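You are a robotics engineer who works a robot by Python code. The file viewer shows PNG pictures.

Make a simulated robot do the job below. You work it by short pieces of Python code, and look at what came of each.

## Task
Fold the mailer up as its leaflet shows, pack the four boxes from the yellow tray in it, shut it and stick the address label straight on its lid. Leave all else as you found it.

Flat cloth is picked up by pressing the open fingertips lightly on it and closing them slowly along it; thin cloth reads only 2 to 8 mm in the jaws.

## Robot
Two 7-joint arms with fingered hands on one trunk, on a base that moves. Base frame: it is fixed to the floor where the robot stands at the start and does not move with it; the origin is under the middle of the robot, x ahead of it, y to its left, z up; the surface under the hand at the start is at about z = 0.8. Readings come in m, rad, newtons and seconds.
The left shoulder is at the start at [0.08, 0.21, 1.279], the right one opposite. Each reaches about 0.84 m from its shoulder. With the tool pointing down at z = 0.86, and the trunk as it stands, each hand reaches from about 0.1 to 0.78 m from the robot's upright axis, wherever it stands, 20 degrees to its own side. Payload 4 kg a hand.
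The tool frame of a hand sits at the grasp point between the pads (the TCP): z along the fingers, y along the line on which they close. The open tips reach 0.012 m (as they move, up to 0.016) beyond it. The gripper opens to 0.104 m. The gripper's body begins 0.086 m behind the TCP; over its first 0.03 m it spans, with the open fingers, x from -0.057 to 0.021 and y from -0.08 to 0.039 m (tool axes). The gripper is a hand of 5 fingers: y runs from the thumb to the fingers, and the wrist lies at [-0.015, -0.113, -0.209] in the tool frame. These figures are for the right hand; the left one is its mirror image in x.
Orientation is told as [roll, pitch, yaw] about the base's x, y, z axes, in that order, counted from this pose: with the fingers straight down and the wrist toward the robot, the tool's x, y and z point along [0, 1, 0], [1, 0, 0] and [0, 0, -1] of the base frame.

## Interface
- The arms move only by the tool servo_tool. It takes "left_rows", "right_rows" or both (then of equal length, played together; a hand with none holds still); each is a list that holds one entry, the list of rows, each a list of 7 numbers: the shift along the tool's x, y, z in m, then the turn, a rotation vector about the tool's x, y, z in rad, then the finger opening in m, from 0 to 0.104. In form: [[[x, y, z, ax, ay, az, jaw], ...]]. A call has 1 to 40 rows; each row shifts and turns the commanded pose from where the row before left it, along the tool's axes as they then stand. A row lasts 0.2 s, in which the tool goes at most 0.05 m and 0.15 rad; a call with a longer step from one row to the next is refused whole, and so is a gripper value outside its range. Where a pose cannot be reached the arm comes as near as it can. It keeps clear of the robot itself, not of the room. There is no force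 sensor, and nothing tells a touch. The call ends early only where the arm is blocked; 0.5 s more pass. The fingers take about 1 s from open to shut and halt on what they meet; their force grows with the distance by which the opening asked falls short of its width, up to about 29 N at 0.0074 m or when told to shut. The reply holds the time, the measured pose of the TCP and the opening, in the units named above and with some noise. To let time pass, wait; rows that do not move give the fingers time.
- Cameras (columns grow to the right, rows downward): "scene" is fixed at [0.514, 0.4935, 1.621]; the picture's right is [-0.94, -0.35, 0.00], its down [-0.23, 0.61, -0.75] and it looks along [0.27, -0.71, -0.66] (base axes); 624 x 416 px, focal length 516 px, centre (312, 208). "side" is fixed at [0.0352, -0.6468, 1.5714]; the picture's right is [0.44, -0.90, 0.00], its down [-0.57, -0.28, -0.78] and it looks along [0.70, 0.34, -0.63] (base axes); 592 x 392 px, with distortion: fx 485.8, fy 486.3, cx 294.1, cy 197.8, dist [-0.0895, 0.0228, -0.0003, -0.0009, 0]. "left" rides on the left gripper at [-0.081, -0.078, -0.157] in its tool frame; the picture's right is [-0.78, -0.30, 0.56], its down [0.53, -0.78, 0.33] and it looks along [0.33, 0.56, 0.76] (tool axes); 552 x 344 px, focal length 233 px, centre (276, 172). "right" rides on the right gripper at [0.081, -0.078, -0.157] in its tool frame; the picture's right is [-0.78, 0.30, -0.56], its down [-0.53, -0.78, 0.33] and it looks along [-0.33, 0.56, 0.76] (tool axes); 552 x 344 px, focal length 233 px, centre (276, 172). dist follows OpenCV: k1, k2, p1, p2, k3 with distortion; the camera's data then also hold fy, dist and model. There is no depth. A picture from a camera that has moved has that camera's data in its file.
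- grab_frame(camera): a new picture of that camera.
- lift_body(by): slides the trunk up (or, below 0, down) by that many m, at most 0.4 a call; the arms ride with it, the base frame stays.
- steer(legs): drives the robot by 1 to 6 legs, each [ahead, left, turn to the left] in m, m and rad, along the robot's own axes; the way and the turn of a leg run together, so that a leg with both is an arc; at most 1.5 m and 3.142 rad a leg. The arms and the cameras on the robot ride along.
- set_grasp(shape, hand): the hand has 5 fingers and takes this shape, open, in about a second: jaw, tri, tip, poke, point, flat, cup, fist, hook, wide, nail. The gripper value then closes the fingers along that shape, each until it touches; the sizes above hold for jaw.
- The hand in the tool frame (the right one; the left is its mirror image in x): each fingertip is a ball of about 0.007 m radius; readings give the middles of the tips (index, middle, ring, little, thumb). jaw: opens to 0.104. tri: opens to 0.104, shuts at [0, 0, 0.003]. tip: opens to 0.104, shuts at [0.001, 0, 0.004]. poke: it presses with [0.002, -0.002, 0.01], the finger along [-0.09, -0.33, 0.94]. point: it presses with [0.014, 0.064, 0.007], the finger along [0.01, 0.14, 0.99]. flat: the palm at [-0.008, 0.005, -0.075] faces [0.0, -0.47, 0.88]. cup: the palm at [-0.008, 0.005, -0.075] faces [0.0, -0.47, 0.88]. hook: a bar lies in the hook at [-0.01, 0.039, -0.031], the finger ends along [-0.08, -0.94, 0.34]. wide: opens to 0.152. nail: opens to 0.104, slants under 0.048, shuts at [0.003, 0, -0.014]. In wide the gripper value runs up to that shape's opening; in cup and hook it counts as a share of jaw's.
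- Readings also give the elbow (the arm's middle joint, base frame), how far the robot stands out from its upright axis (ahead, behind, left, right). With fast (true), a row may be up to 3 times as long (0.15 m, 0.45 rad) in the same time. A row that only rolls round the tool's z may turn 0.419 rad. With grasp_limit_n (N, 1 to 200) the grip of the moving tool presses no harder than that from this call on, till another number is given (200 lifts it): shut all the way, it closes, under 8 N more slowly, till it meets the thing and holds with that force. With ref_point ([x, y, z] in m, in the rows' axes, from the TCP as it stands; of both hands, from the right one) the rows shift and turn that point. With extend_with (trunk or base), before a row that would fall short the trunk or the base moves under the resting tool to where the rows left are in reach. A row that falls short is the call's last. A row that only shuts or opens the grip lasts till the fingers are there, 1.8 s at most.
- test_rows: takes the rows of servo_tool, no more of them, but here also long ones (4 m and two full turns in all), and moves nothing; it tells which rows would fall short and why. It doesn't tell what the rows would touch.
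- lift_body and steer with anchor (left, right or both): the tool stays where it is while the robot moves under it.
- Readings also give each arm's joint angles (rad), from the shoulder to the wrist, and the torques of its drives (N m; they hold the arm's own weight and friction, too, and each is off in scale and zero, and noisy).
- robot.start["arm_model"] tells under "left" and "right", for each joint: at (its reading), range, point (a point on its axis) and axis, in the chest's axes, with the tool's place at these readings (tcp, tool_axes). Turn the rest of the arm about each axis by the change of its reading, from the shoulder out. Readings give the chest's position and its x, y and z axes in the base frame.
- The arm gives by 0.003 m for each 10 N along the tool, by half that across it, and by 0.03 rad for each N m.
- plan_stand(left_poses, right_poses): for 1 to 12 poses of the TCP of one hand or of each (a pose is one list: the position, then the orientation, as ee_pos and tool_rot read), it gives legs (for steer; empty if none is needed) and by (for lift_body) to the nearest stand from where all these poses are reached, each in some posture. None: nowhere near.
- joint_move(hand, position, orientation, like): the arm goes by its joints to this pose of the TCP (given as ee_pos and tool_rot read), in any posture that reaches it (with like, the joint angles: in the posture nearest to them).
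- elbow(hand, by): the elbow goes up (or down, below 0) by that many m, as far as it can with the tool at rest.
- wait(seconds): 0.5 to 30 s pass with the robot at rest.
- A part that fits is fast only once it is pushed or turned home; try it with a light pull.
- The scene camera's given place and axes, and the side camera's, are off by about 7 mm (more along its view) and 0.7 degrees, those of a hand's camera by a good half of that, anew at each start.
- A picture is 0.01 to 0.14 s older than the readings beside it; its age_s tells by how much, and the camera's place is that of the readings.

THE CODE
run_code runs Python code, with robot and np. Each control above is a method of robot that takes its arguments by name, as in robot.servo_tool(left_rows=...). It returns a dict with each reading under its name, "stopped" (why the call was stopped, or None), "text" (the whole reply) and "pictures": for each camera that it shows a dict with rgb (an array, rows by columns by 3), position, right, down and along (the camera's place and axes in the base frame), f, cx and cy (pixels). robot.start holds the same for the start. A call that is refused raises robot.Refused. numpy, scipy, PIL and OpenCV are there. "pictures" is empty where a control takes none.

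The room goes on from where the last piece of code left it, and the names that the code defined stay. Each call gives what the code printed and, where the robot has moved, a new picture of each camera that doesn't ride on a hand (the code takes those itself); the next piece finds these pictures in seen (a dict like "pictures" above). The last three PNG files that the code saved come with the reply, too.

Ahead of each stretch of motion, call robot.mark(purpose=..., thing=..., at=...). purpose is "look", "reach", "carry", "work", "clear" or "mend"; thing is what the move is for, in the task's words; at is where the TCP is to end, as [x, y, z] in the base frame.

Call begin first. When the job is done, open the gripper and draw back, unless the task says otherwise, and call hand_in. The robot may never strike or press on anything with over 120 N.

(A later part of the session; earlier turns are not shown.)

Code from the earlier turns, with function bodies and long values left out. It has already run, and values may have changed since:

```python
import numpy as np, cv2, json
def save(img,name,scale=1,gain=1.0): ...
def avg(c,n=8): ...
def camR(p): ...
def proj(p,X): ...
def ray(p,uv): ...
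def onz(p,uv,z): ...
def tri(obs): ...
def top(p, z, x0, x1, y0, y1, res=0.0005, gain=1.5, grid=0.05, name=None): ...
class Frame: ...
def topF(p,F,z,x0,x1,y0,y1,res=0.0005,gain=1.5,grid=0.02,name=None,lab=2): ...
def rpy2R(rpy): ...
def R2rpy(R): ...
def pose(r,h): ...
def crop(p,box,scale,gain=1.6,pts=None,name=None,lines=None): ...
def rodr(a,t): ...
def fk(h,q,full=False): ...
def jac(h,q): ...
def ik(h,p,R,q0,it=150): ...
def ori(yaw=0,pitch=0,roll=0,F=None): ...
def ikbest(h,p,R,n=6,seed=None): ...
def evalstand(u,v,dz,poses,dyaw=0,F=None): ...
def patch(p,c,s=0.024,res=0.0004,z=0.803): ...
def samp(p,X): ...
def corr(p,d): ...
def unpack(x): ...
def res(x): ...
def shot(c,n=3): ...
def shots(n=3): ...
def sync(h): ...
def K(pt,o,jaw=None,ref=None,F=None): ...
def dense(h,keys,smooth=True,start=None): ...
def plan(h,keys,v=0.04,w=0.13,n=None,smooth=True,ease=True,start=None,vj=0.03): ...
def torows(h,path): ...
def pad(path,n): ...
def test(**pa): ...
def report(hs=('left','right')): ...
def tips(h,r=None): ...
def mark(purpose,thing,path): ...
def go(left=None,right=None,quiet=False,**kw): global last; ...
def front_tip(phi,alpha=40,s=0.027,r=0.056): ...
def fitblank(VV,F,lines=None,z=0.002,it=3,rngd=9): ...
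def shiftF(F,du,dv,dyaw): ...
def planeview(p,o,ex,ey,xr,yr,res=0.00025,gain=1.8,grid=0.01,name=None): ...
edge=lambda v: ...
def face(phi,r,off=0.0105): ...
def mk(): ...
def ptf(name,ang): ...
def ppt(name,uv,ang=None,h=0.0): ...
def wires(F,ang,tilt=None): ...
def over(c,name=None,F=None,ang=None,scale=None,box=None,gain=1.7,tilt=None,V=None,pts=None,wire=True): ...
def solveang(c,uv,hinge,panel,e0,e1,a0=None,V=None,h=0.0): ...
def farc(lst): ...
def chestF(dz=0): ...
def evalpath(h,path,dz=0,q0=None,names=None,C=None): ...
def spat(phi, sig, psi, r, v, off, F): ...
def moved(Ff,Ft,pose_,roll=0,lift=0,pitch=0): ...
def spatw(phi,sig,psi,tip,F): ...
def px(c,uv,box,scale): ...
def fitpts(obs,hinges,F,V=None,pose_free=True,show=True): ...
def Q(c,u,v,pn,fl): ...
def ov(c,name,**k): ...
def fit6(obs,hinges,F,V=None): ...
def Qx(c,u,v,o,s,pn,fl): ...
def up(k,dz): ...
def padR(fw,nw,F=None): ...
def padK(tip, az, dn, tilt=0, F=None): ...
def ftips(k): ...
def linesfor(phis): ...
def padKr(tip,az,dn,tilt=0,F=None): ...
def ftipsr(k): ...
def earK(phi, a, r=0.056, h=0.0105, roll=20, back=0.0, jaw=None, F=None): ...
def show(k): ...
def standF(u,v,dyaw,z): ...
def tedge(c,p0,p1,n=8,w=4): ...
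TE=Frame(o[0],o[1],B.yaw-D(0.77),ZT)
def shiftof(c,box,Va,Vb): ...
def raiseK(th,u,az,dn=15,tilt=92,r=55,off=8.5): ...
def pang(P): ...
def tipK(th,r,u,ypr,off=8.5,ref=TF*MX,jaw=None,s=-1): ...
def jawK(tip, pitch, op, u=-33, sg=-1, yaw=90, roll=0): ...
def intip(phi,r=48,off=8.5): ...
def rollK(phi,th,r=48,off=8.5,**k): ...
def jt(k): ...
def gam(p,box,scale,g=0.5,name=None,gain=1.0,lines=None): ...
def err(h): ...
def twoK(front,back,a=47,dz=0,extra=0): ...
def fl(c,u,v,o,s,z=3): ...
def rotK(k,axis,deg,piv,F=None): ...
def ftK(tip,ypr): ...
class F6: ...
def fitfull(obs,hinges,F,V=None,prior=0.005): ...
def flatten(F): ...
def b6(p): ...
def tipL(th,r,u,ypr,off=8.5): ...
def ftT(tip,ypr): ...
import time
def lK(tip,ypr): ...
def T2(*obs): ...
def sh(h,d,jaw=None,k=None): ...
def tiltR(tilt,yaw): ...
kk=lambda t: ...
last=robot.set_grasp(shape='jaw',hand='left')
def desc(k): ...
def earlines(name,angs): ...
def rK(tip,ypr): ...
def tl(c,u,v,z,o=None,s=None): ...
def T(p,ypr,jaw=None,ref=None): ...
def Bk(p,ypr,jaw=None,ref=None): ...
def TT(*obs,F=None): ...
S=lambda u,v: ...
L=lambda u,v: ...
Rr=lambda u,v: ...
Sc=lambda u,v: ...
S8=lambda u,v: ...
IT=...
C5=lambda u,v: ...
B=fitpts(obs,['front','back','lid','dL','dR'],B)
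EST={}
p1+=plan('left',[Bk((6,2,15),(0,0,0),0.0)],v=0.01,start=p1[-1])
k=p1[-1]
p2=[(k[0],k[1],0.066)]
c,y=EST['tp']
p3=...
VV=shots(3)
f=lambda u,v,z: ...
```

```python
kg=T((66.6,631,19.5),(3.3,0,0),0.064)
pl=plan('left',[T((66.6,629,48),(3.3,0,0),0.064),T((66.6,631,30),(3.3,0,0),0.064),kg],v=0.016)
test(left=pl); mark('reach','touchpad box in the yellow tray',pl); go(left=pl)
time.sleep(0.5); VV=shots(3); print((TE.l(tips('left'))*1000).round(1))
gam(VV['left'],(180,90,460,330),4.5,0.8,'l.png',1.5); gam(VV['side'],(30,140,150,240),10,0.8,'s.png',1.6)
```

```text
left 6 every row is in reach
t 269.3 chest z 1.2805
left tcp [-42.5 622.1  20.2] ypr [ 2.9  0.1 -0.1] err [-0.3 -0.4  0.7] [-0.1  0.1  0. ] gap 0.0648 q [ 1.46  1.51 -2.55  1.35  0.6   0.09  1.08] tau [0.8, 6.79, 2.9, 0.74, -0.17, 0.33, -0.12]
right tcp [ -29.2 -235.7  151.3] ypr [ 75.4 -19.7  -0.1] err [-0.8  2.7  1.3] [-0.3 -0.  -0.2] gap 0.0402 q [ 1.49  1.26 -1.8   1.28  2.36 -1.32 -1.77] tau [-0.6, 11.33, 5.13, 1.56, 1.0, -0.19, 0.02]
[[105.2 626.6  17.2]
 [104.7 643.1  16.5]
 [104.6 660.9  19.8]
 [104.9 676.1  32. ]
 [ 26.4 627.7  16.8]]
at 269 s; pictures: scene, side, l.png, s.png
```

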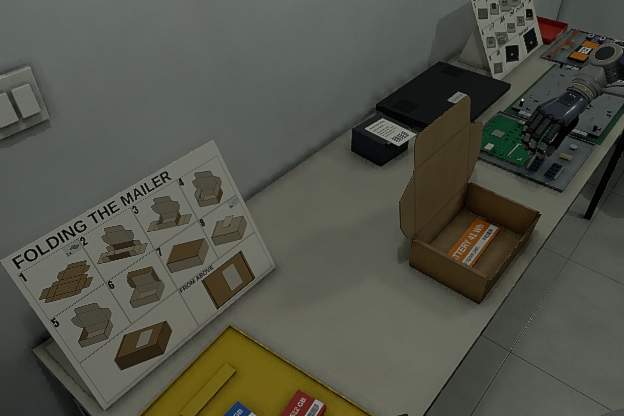

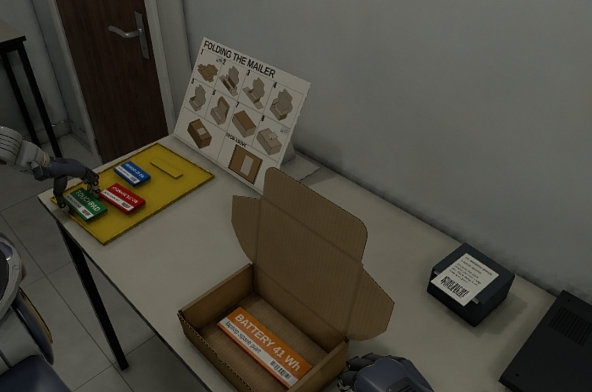

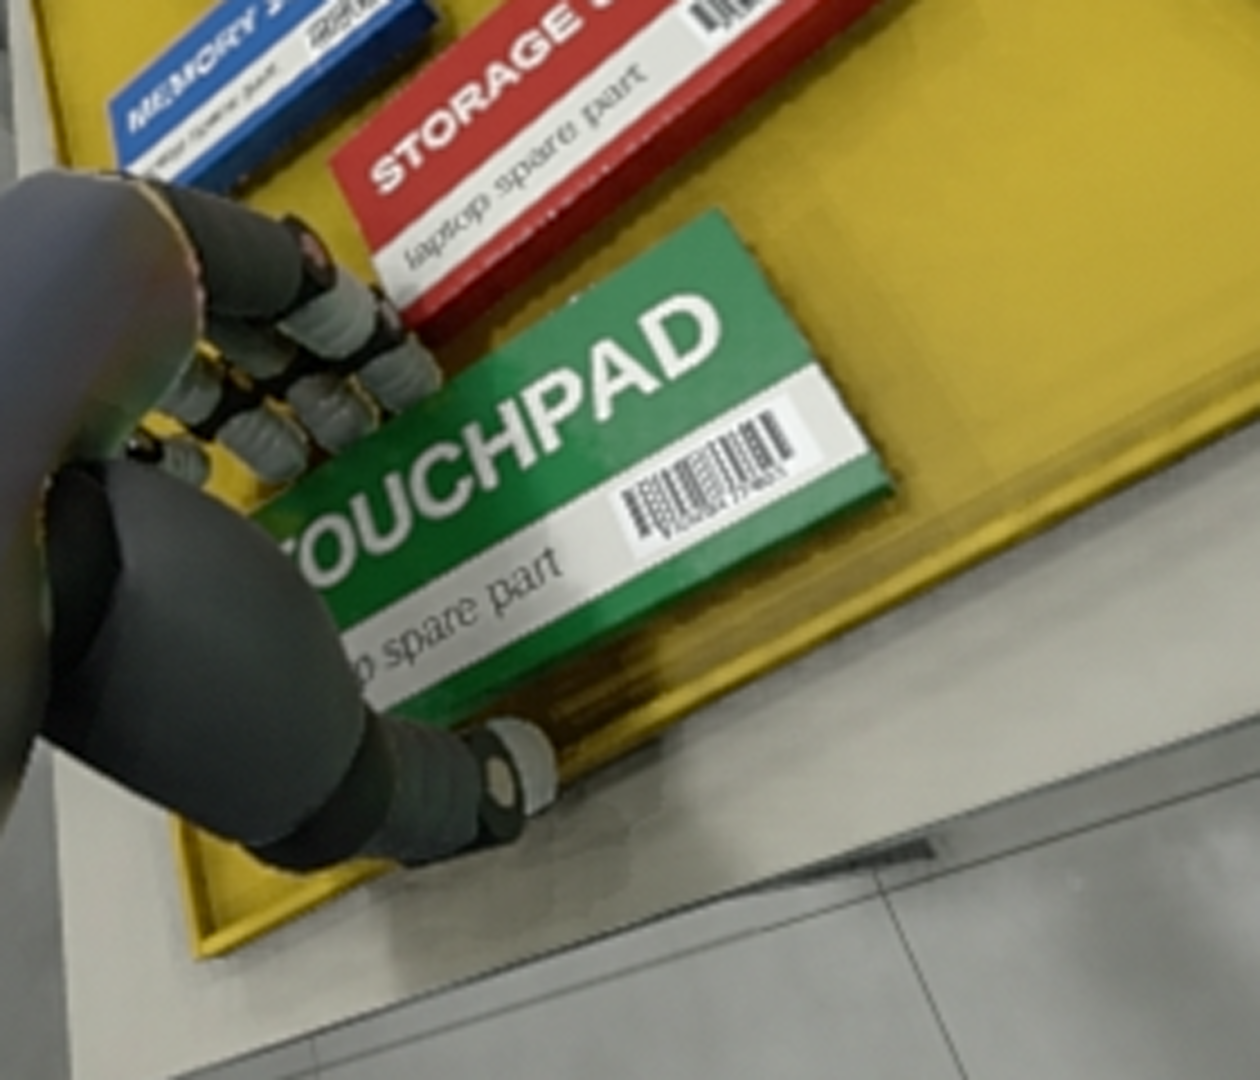

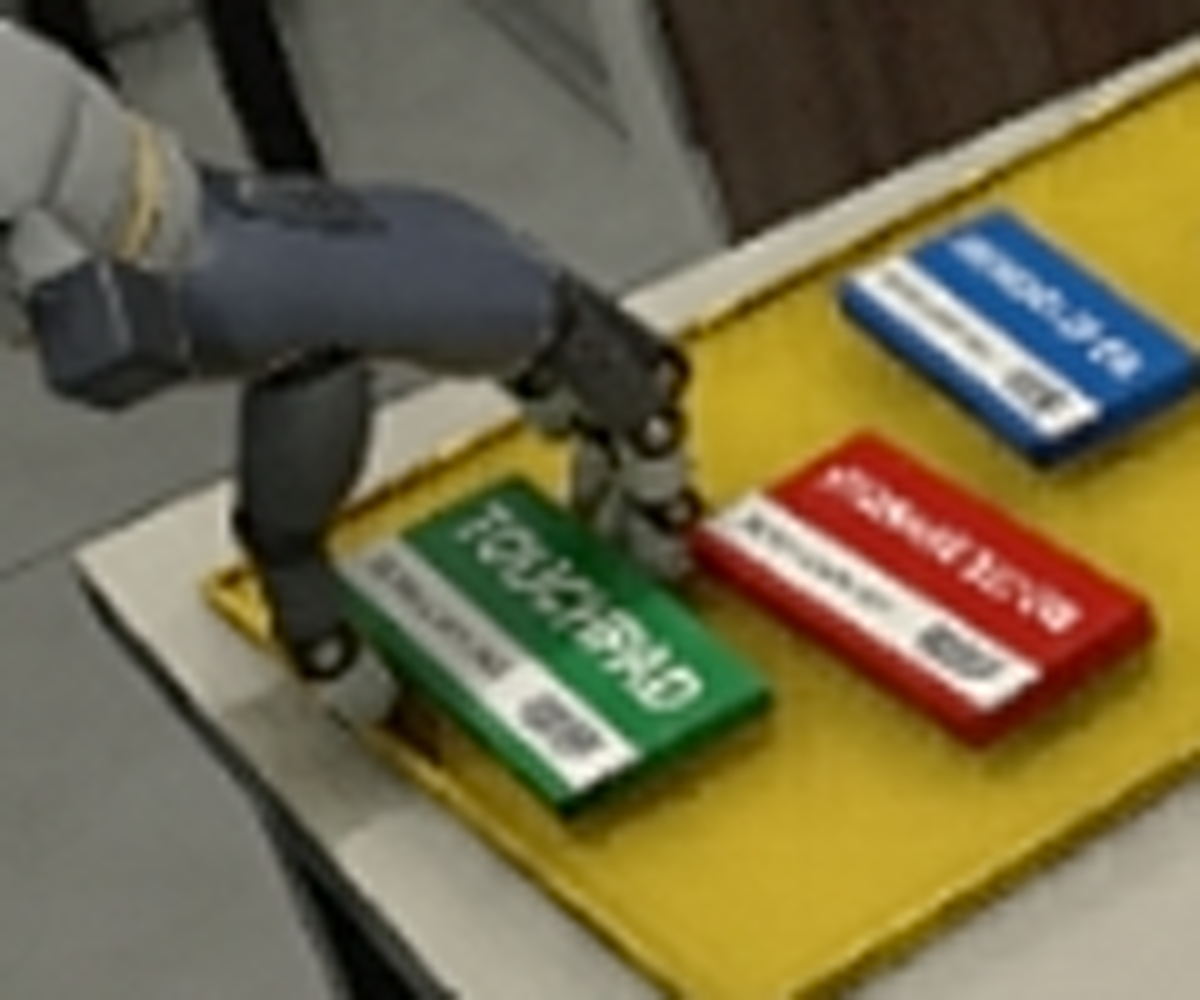

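```python
k1=T((67.2,631,18),(3.3,0,0),0.058); k2=(k1[0],k1[1],0.0)
mark('reach','touchpad box in the yellow tray',[k2]); go(left=[k1,k2],grasp_limit_n=12,quiet=True)
print(last['left_finger_gap'],(TE.l(tips('left'))*1000).round(1)); zg=TE.l(pose(last,'left')[0])[2]*1000; print(zg)
pl=plan('left',[T((67,630,42),(3.3,0,0),0.0),T((72,590,88),(3,0,0),0.0),T((95,400,118),(1.5,0,0),0.0),Bk((4,130,118),(0,0,0),0.0),Bk((5.5,17,100),(0,0,0),0.0)],v=0.045)
if 0.045<last['left_finger_gap']<0.06:
    test(left=pl); mark('carry','touchpad box',pl); go(left=pl)
time.sleep(0.4); VV=shots(3); ov('left','l.png'); ov('side','s.png'); ov('right','r.png')
```

```text
0.053 [[100.3 627.4  16.4]
 [ 98.7 644.1  16.1]
 [ 96.5 659.6  19.2]
 [ 95.  674.9  31. ]
 [ 31.5 629.2  17.5]]
19.79999999999993
left 16 every row is in reach
t 274.9 chest z 1.2795
left tcp [  5.2  16.8 102.3] ypr [-0.1 -0.3 -0.1] err [-0.3 -0.2  2.3] [-0.1 -0.3 -0.1] gap 0.0519 q [-0.02  1.07 -1.68  1.52  0.42 -1.49  1.67] tau [0.49, 7.04, 3.81, 4.36, -1.2, -0.21, 0.01]
right tcp [ -29.5 -236.6  150.2] ypr [ 75.5 -19.8  -0.1] err [-1.1  1.9  0.2] [-0.2 -0.  -0.1] gap 0.0402 q [ 1.49  1.27 -1.8   1.28  2.37 -1.32 -1.77] tau [-0.48, 11.44, 5.12, 1.61, 1.02, -0.21, 0.02]
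at 275 s; pictures: scene, side, l.png, s.png, r.png
```

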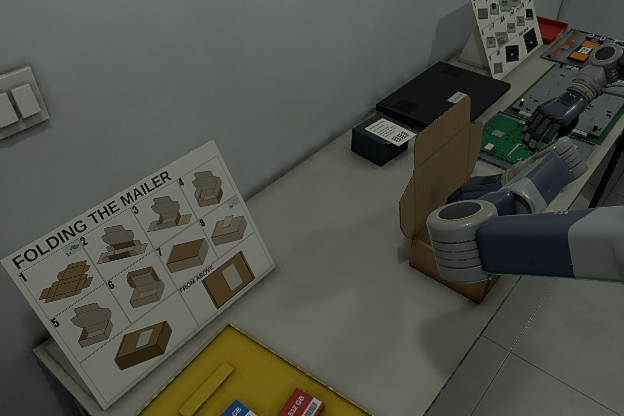

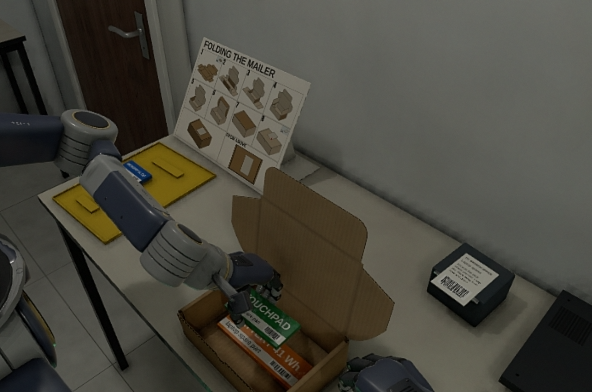

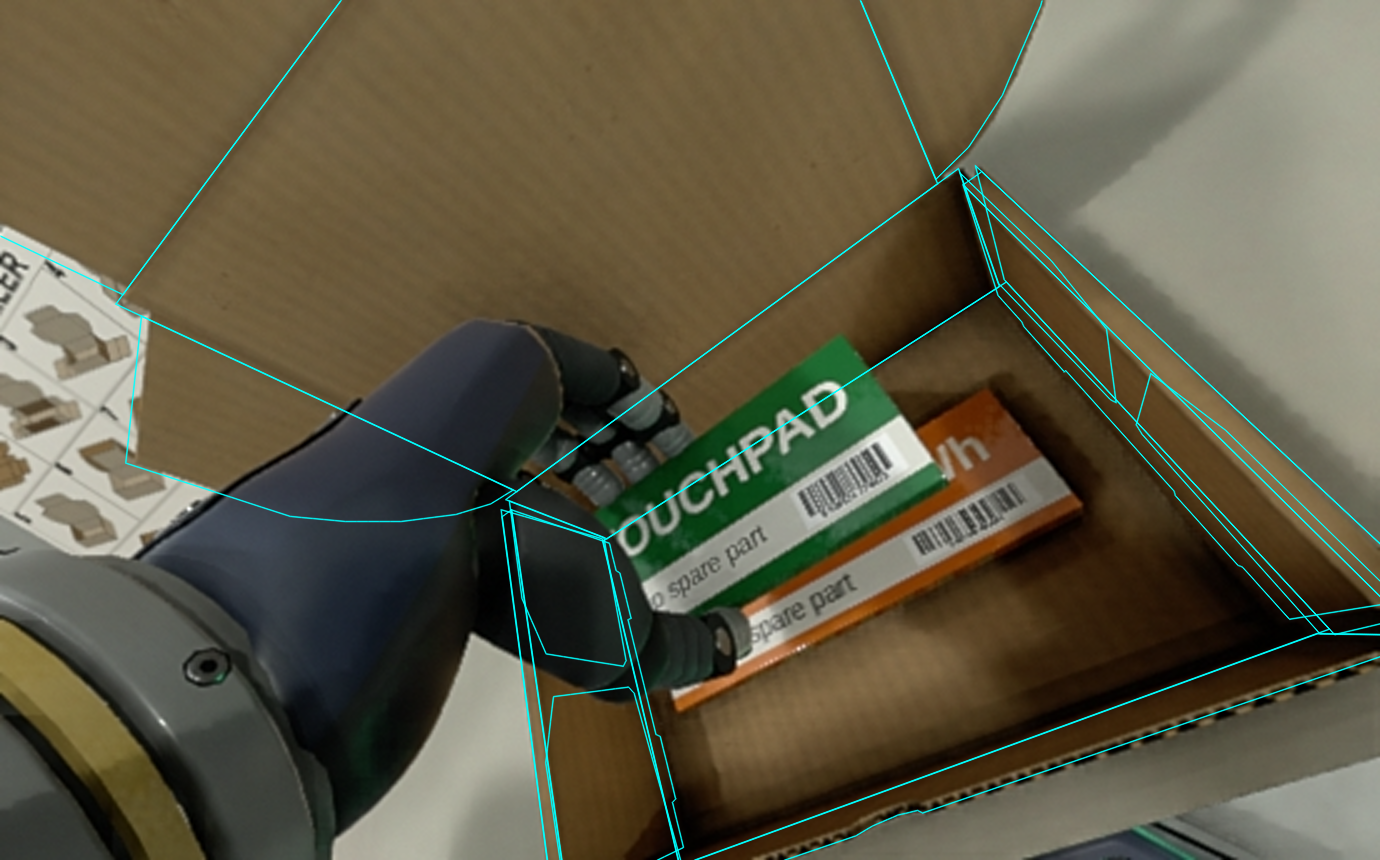

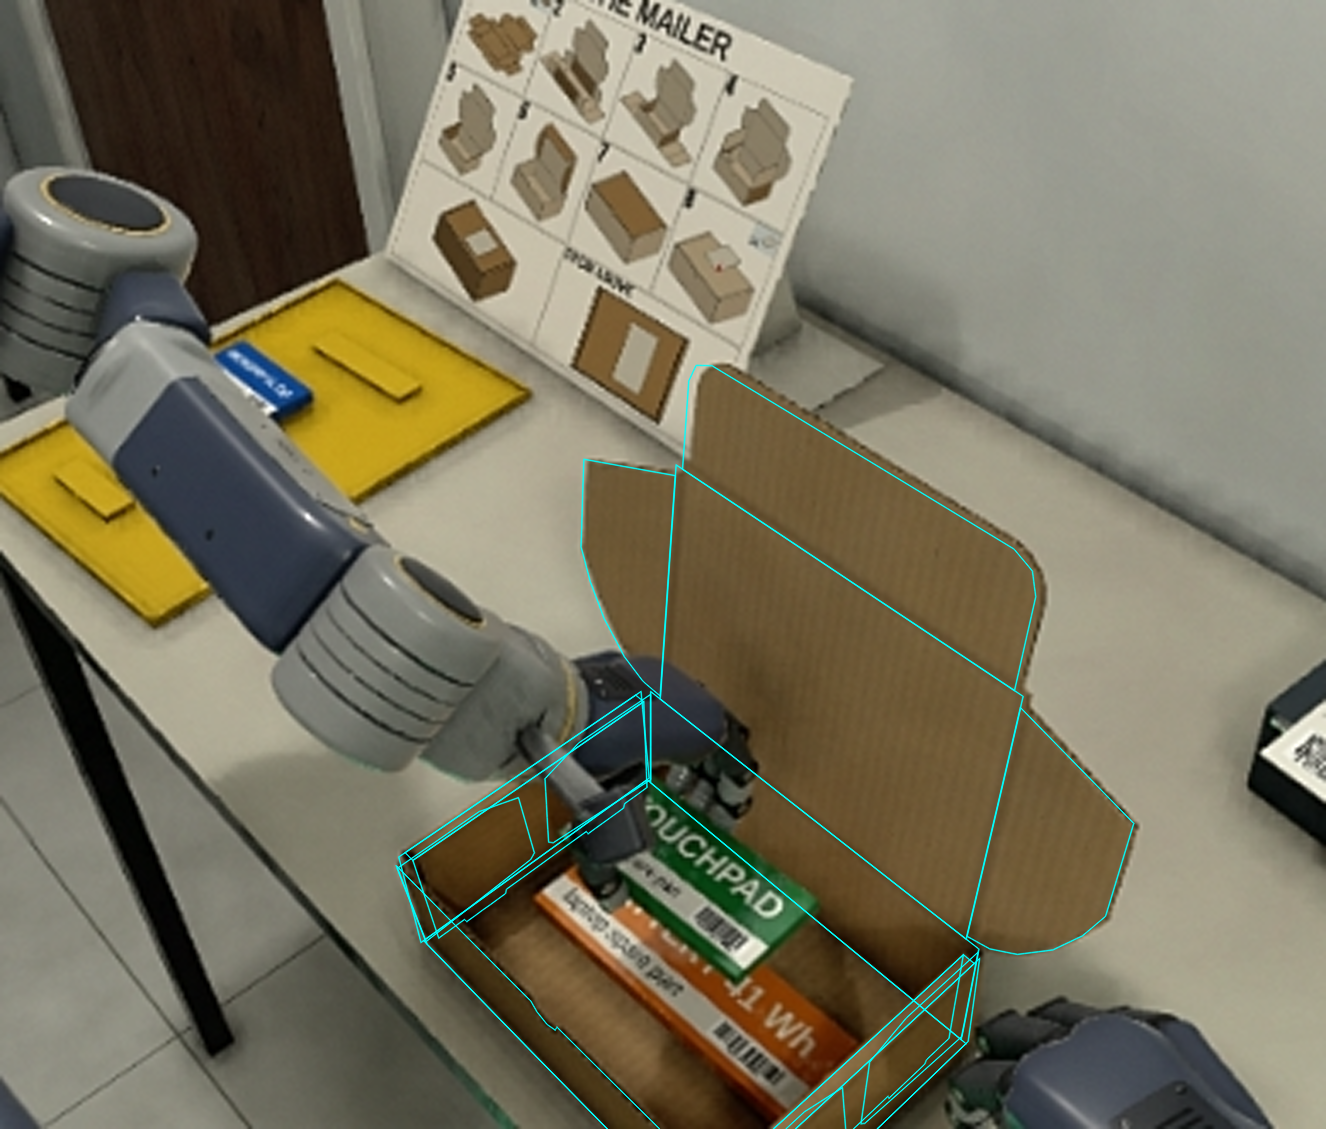

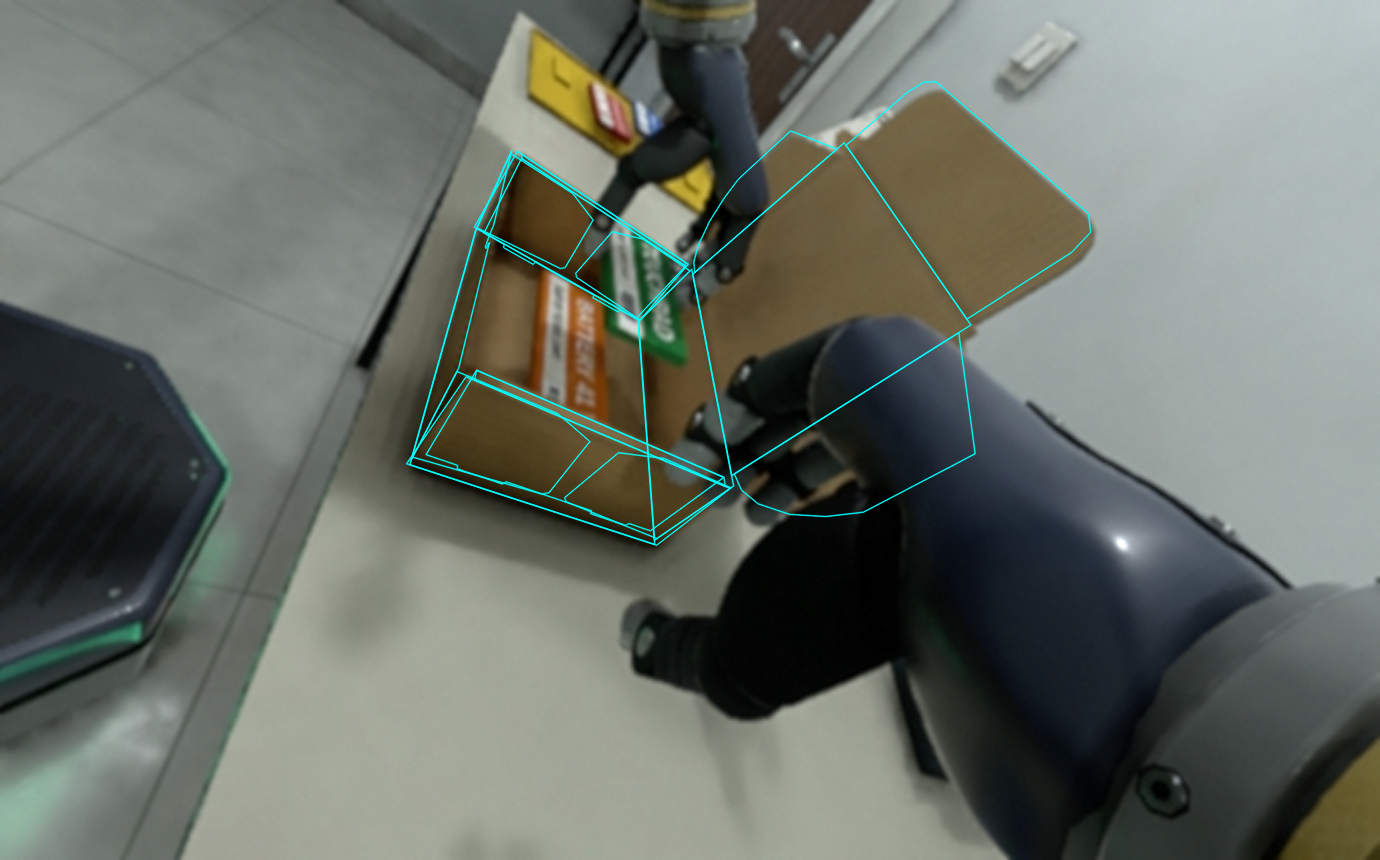

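```python
print('tp',TT(L(841,335),S(817,905),F=B),TT(L(942,474),S(738,972),F=B))
print('bat',[fl('left',u,v,(0,0),2.5,15) for u,v in [(989,389),(1080,503),(674,704)]])
p1=plan('left',[Bk((5.5,16,45),(0,0,0),0.0)],v=0.028); p1+=plan('left',[Bk((5.5,16,24),(0,0,0),0.0)],v=0.009,start=p1[-1])
mark('carry','touchpad box',p1); go(left=p1,quiet=True); print(err('left').round(1))
k=p1[-1]; p2=[(k[0],k[1],0.066)]
mark('clear','touchpad box',[Bk((6,16,100),(0,0,0))]); go(left=p2,quiet=True); print(last['left_finger_gap'])
p3=plan('left',[Bk((5.5,16,55),(0,0,0),0.067),Bk((5,28,102),(0,0,0),0.067),Bk((2,140,122),(0,0,0),0.067),T((130,400,115),(4,0,0),0.067),T((152,558,80),(8,0,0),0.067)],v=0.048)
test(left=p3); mark('reach','storage box in the yellow tray',p3); go(left=p3)
time.sleep(0.5); VV=shots(3); gam(VV['left'],(0,0,552,344),2.5,0.8,'l.png',1.4); ov('side','s.png')
```

```text
tp (array([ 39.4, -58.2,  97.3]), array([0.4, 0.4])) (array([-17.7, -61.3, 101.9]), array([1.2, 1.2]))
bat [array([ 34.1, -91.3]), array([-21.3, -91.8]), array([-22.5,  97.3])]
[-1.1 -0.2 -0.7]
0.0665
left 14 every row is in reach
t 280.9 chest z 1.2755
left tcp [ 44.2 549.9  80.6] ypr [7.7 0.1 0.1] err [1.5 0.9 0.6] [0.  0.1 0.1] gap 0.0666 q [ 1.31  1.59 -2.32  1.53  0.85 -0.28  1.03] tau [0.09, 7.84, 3.76, -0.21, -0.27, 0.59, -0.12]
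right tcp [ -29.3 -235.5  151.5] ypr [ 75.5 -19.8  -0.1] err [-0.8  2.9  1.5] [-0.2 -0.  -0.1] gap 0.0402 q [ 1.49  1.27 -1.79  1.29  2.37 -1.32 -1.76] tau [-0.38, 11.37, 5.11, 1.61, 1.01, -0.21, -0.02]
at 281 s; pictures: scene, side, l.png, s.png
```

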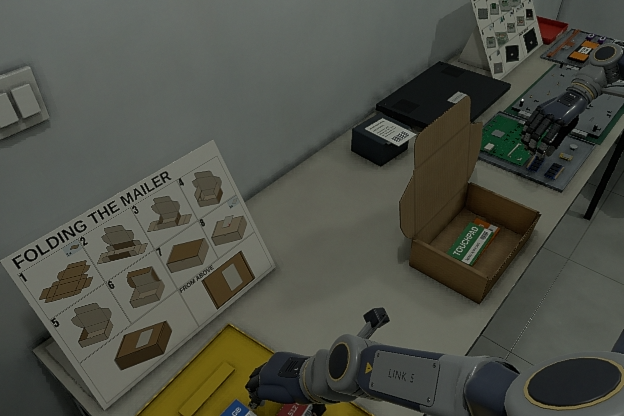

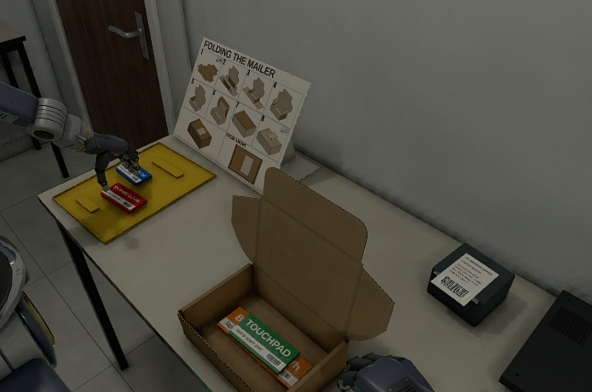

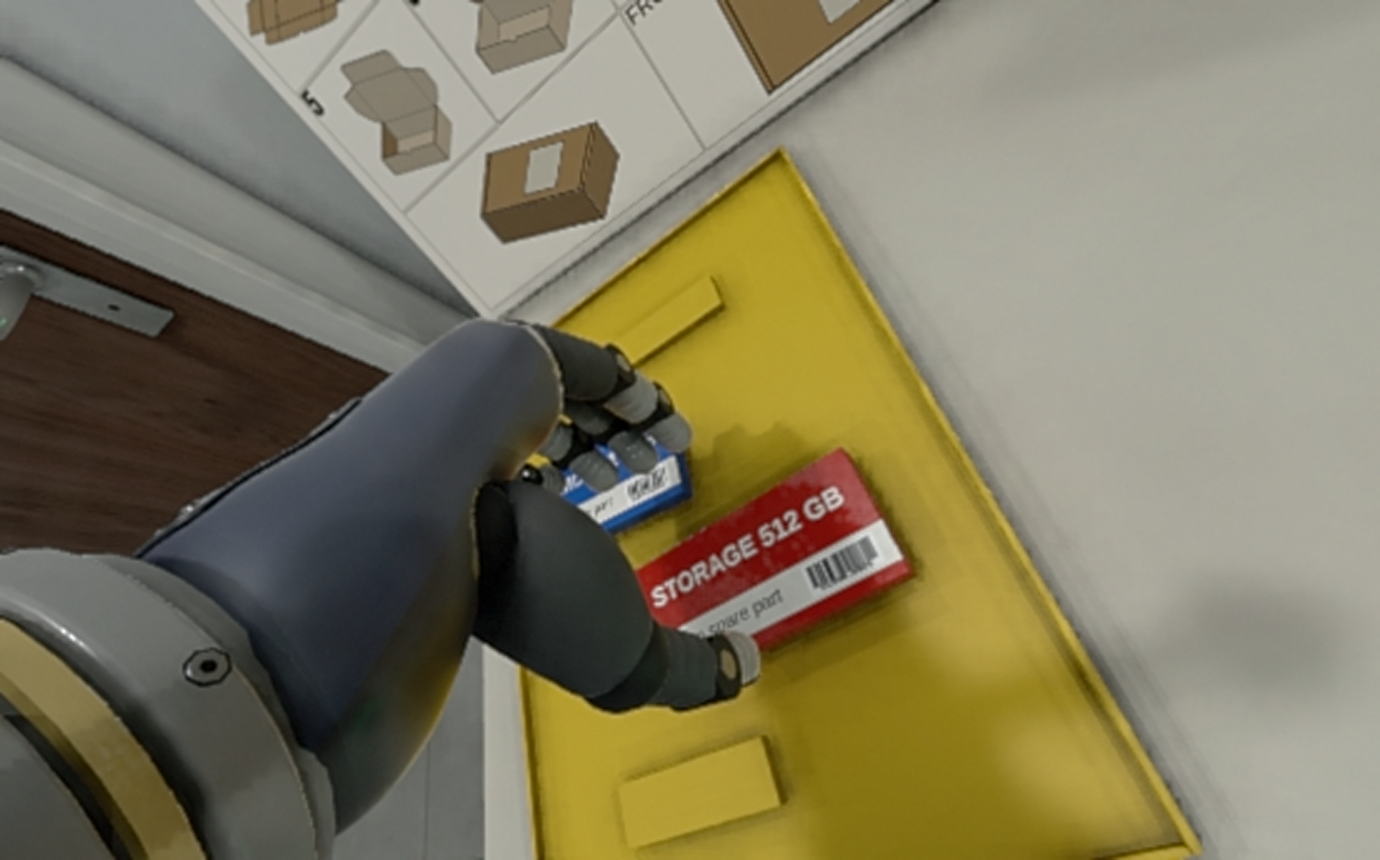

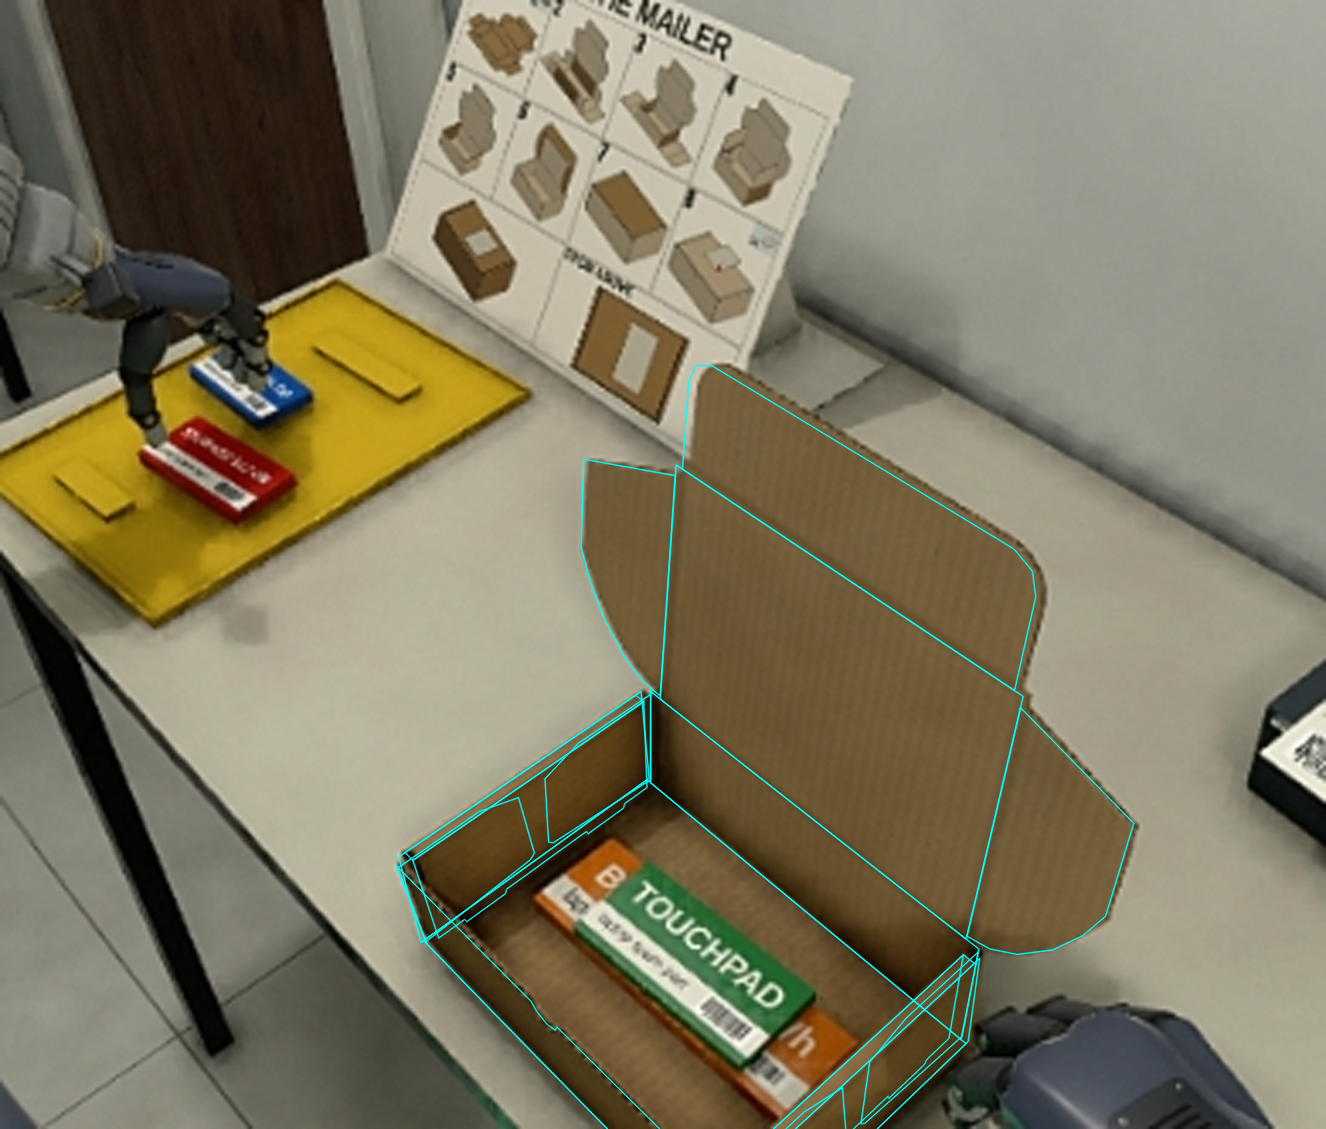

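```python
f=lambda u,v,z: tl('left',u,v,z,(0,0),2.5)
BR,FR,BK=f(842,446,20),f(911,567,20),f(636,571,20); print(BR,FR,BK,'mem',f(689,488,19),f(612,527,19))
d=(BK-BR)/np.linalg.norm(BK-BR); y=np.degrees(np.arctan2(-d[0],d[1])); c=(BR+FR)/2+d*54; print(c,y)
assert abs(c[0]-153)<5 and abs(c[1]-561)<8 and abs(y-8)<3
pl=plan('left',[T((c[0]-0.5,c[1],48),(y,0,0),0.066),T((c[0]-0.5,c[1],19.3),(y,0,0),0.066)],v=0.018)
k1=(pl[-1][0],pl[-1][1],0.058); k2=(k1[0],k1[1],0.0)
mark('reach','storage box in the yellow tray',pl); go(left=pl+[k1,k2],quiet=True)
print(last['left_finger_gap'],(TE.l(tips('left'))*1000).round(1),err('left').round(1)); zg=TE.l(pose(last,'left')[0])[2]*1000; print(zg)
pl=plan('left',[T((c[0],c[1]-1,44),(y,0,0),0.0),T((148,520,90),(6.5,0,0),0.0),T((128,360,118),(3,0,0),0.0),Bk((6,130,118),(0,0,0),0.0),Bk((6,0,100),(0,0,0),0.0)],v=0.045)
if 0.045<last['left_finger_gap']<0.06:
    test(left=pl); mark('carry','storage box',pl); go(left=pl)
time.sleep(0.4); VV=shots(3); ov('left','l.png'); ov('side','s.png')
```

```text
[187.3 514.4] [133.5 506. ] [171.  625.7] mem [199.7 589.2] [197.8 637.5]
[152.57511274 563.63005839] 8.331796495419363
0.051 [[186.2 563.1  15.7]
 [184.1 579.6  15.5]
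 [181.4 595.5  18.4]
 [175.3 609.5  31.7]
 [120.5 558.4  15.4]] [-0.3  0.1 -0.4]
18.899999999999917
left 15 every row is in reach
t 287.8 chest z 1.2788
left tcp [  5.6  -1.1 100.2] ypr [ 0.2 -0.1 -0.2] err [-0.4 -1.1  0.2] [-0.2 -0.1  0.2] gap 0.0509 q [-0.09  1.08 -1.66  1.46  0.44 -1.49  1.68] tau [0.46, 7.04, 3.8, 4.68, -1.17, -0.15, -0.03]
right tcp [ -28.9 -238.2  151.1] ypr [ 75.5 -19.8  -0.1] err [-0.4  0.2  1.1] [-0.2 -0.  -0.1] gap 0.0402 q [ 1.49  1.27 -1.8   1.28  2.37 -1.32 -1.77] tau [-0.55, 11.28, 5.13, 1.84, 1.0, -0.16, 0.05]
at 288 s; pictures: scene, side, l.png, s.png
```

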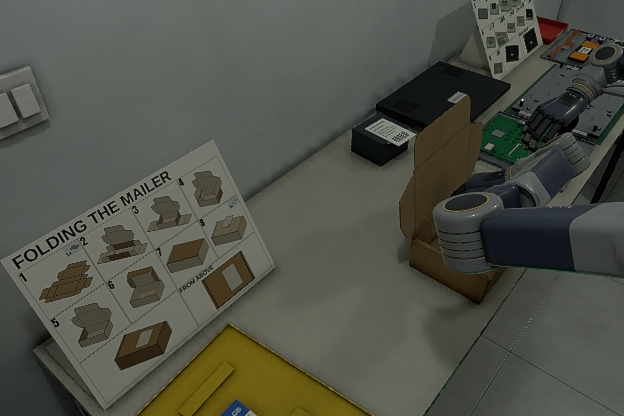

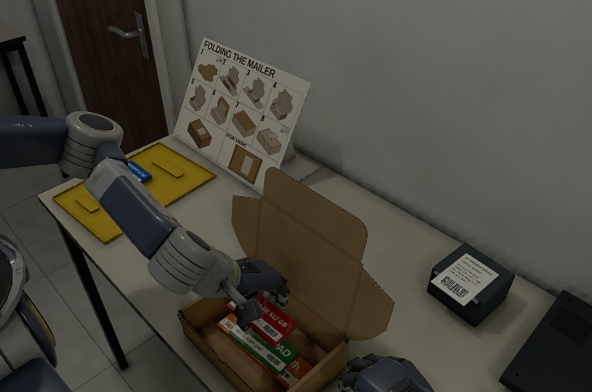

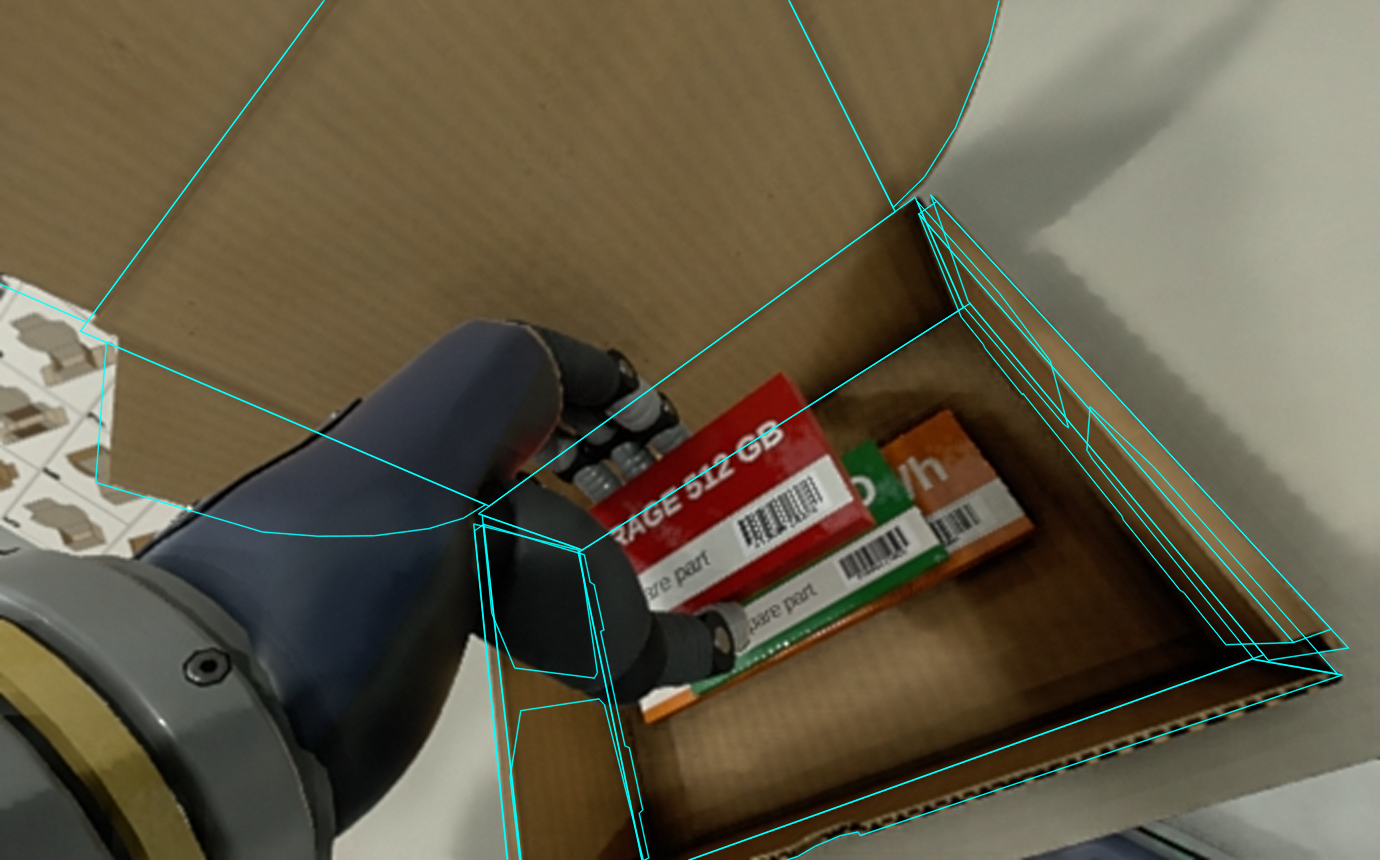

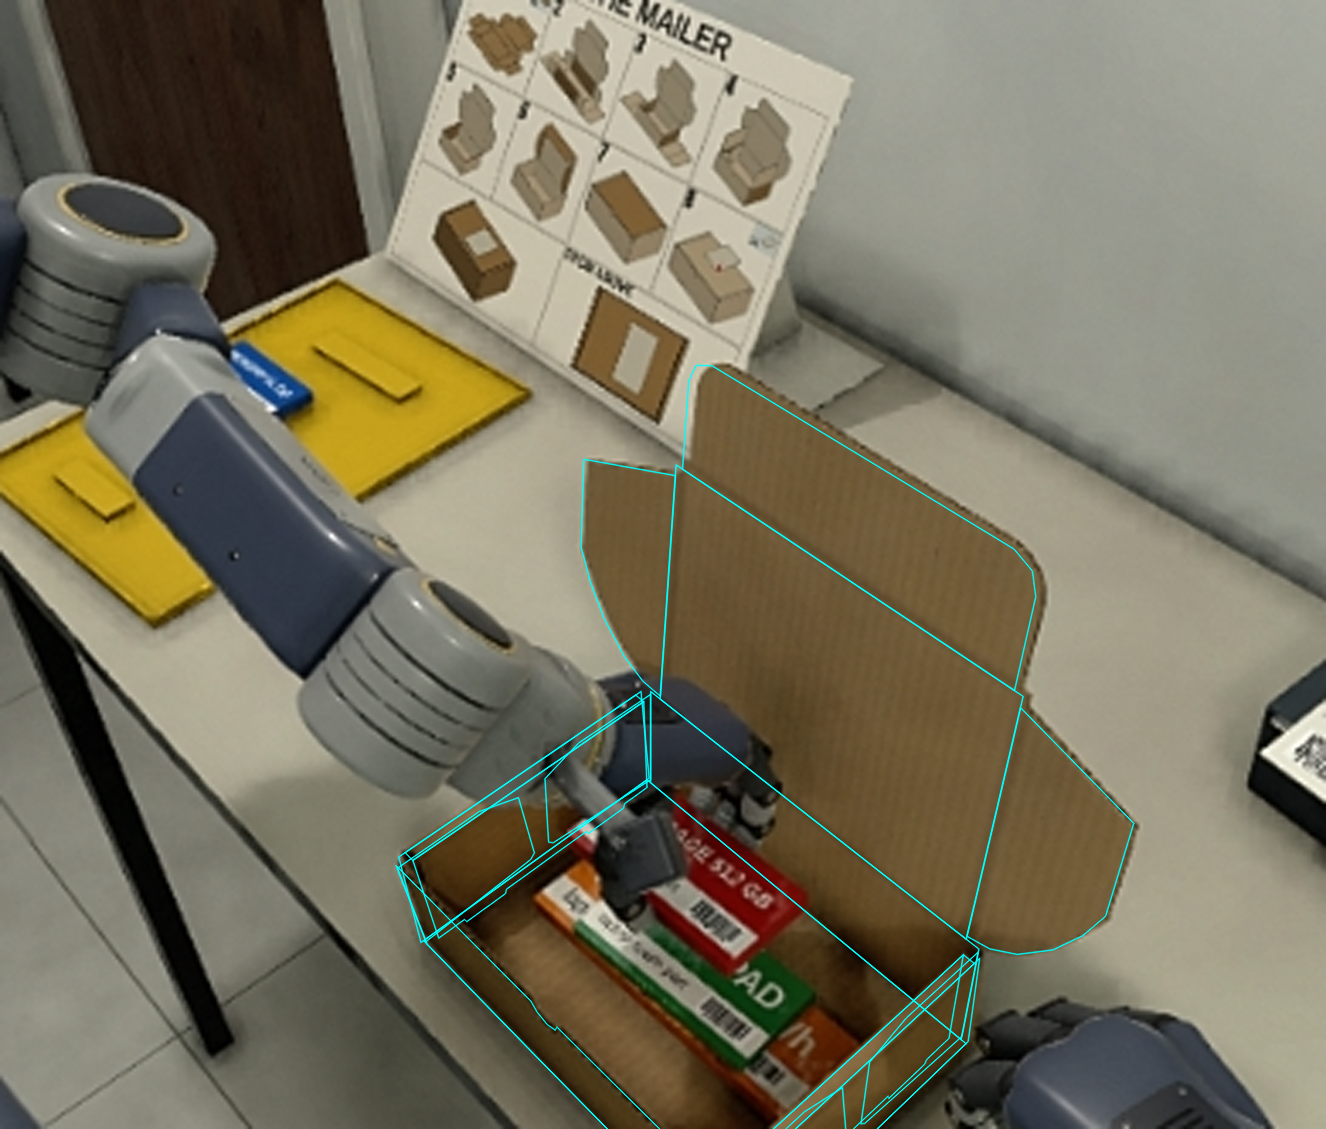

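```python
print('tp',TT(L(872,440),S(815,992),F=B),TT(L(948,552),S(742,1060),F=B)); print('sto',TT(L(783,372),S(807,895),F=B),TT(L(872,519),S(729,962),F=B))
p1=plan('left',[Bk((6,0,52),(0,0,0),0.0)],v=0.026); p1+=plan('left',[Bk((6,0,31.5),(0,0,0),0.0)],v=0.009,start=p1[-1])
mark('carry','storage box',p1); go(left=p1,quiet=True); print(err('left').round(1))
k=p1[-1]; p2=[(k[0],k[1],0.066)]
mark('clear','storage box',[Bk((6,0,100),(0,0,0))]); go(left=p2,quiet=True); print(last['left_finger_gap'])
p3=plan('left',[Bk((6,0,60),(0,0,0),0.067),Bk((5,14,103),(0,0,0),0.067),Bk((4,140,122),(0,0,0),0.066),T((160,430,118),(2,0,0),0.064),T((222,634,80),(3,0,0),0.063)],v=0.048)
test(left=p3); mark('reach','memory box in the yellow tray',p3); go(left=p3)
time.sleep(0.5); VV=shots(3); gam(VV['left'],(0,0,552,344),2.5,0.8,'l.png',1.4); ov('side','s.png')
```

```text
tp (array([ 36.4, -59.5,  25.1]), array([0.7, 0.7])) (array([-19.7, -63.7,  31.2]), array([0.8, 0.8]))
sto (array([ 36.3, -54.1, 102.9]), array([0.5, 0.5])) (array([-22.4, -59.5, 112.5]), array([1.9, 1.9]))
[-0.4  0.7  1.2]
0.0649
left 16 every row is in reach
t 294.1 chest z 1.278
left tcp [112.5 624.2  82.2] ypr [ 2.3  0.2 -0.2] err [-0.7 -0.3  2.2] [-0.2  0.2 -0.4] gap 0.0628 q [ 1.24  1.37 -2.    1.02  1.82 -0.47 -0.3 ] tau [0.41, 8.78, 4.89, 0.05, -0.11, 0.96, -0.1]
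right tcp [ -28.6 -234.2  150.5] ypr [ 75.5 -19.8  -0.1] err [-0.1  4.2  0.5] [-0.2 -0.  -0.1] gap 0.0402 q [ 1.49  1.26 -1.79  1.28  2.36 -1.32 -1.77] tau [-0.44, 11.73, 5.13, 1.71, 1.04, -0.23, 0.03]
at 294 s; pictures: scene, side, l.png, s.png
```

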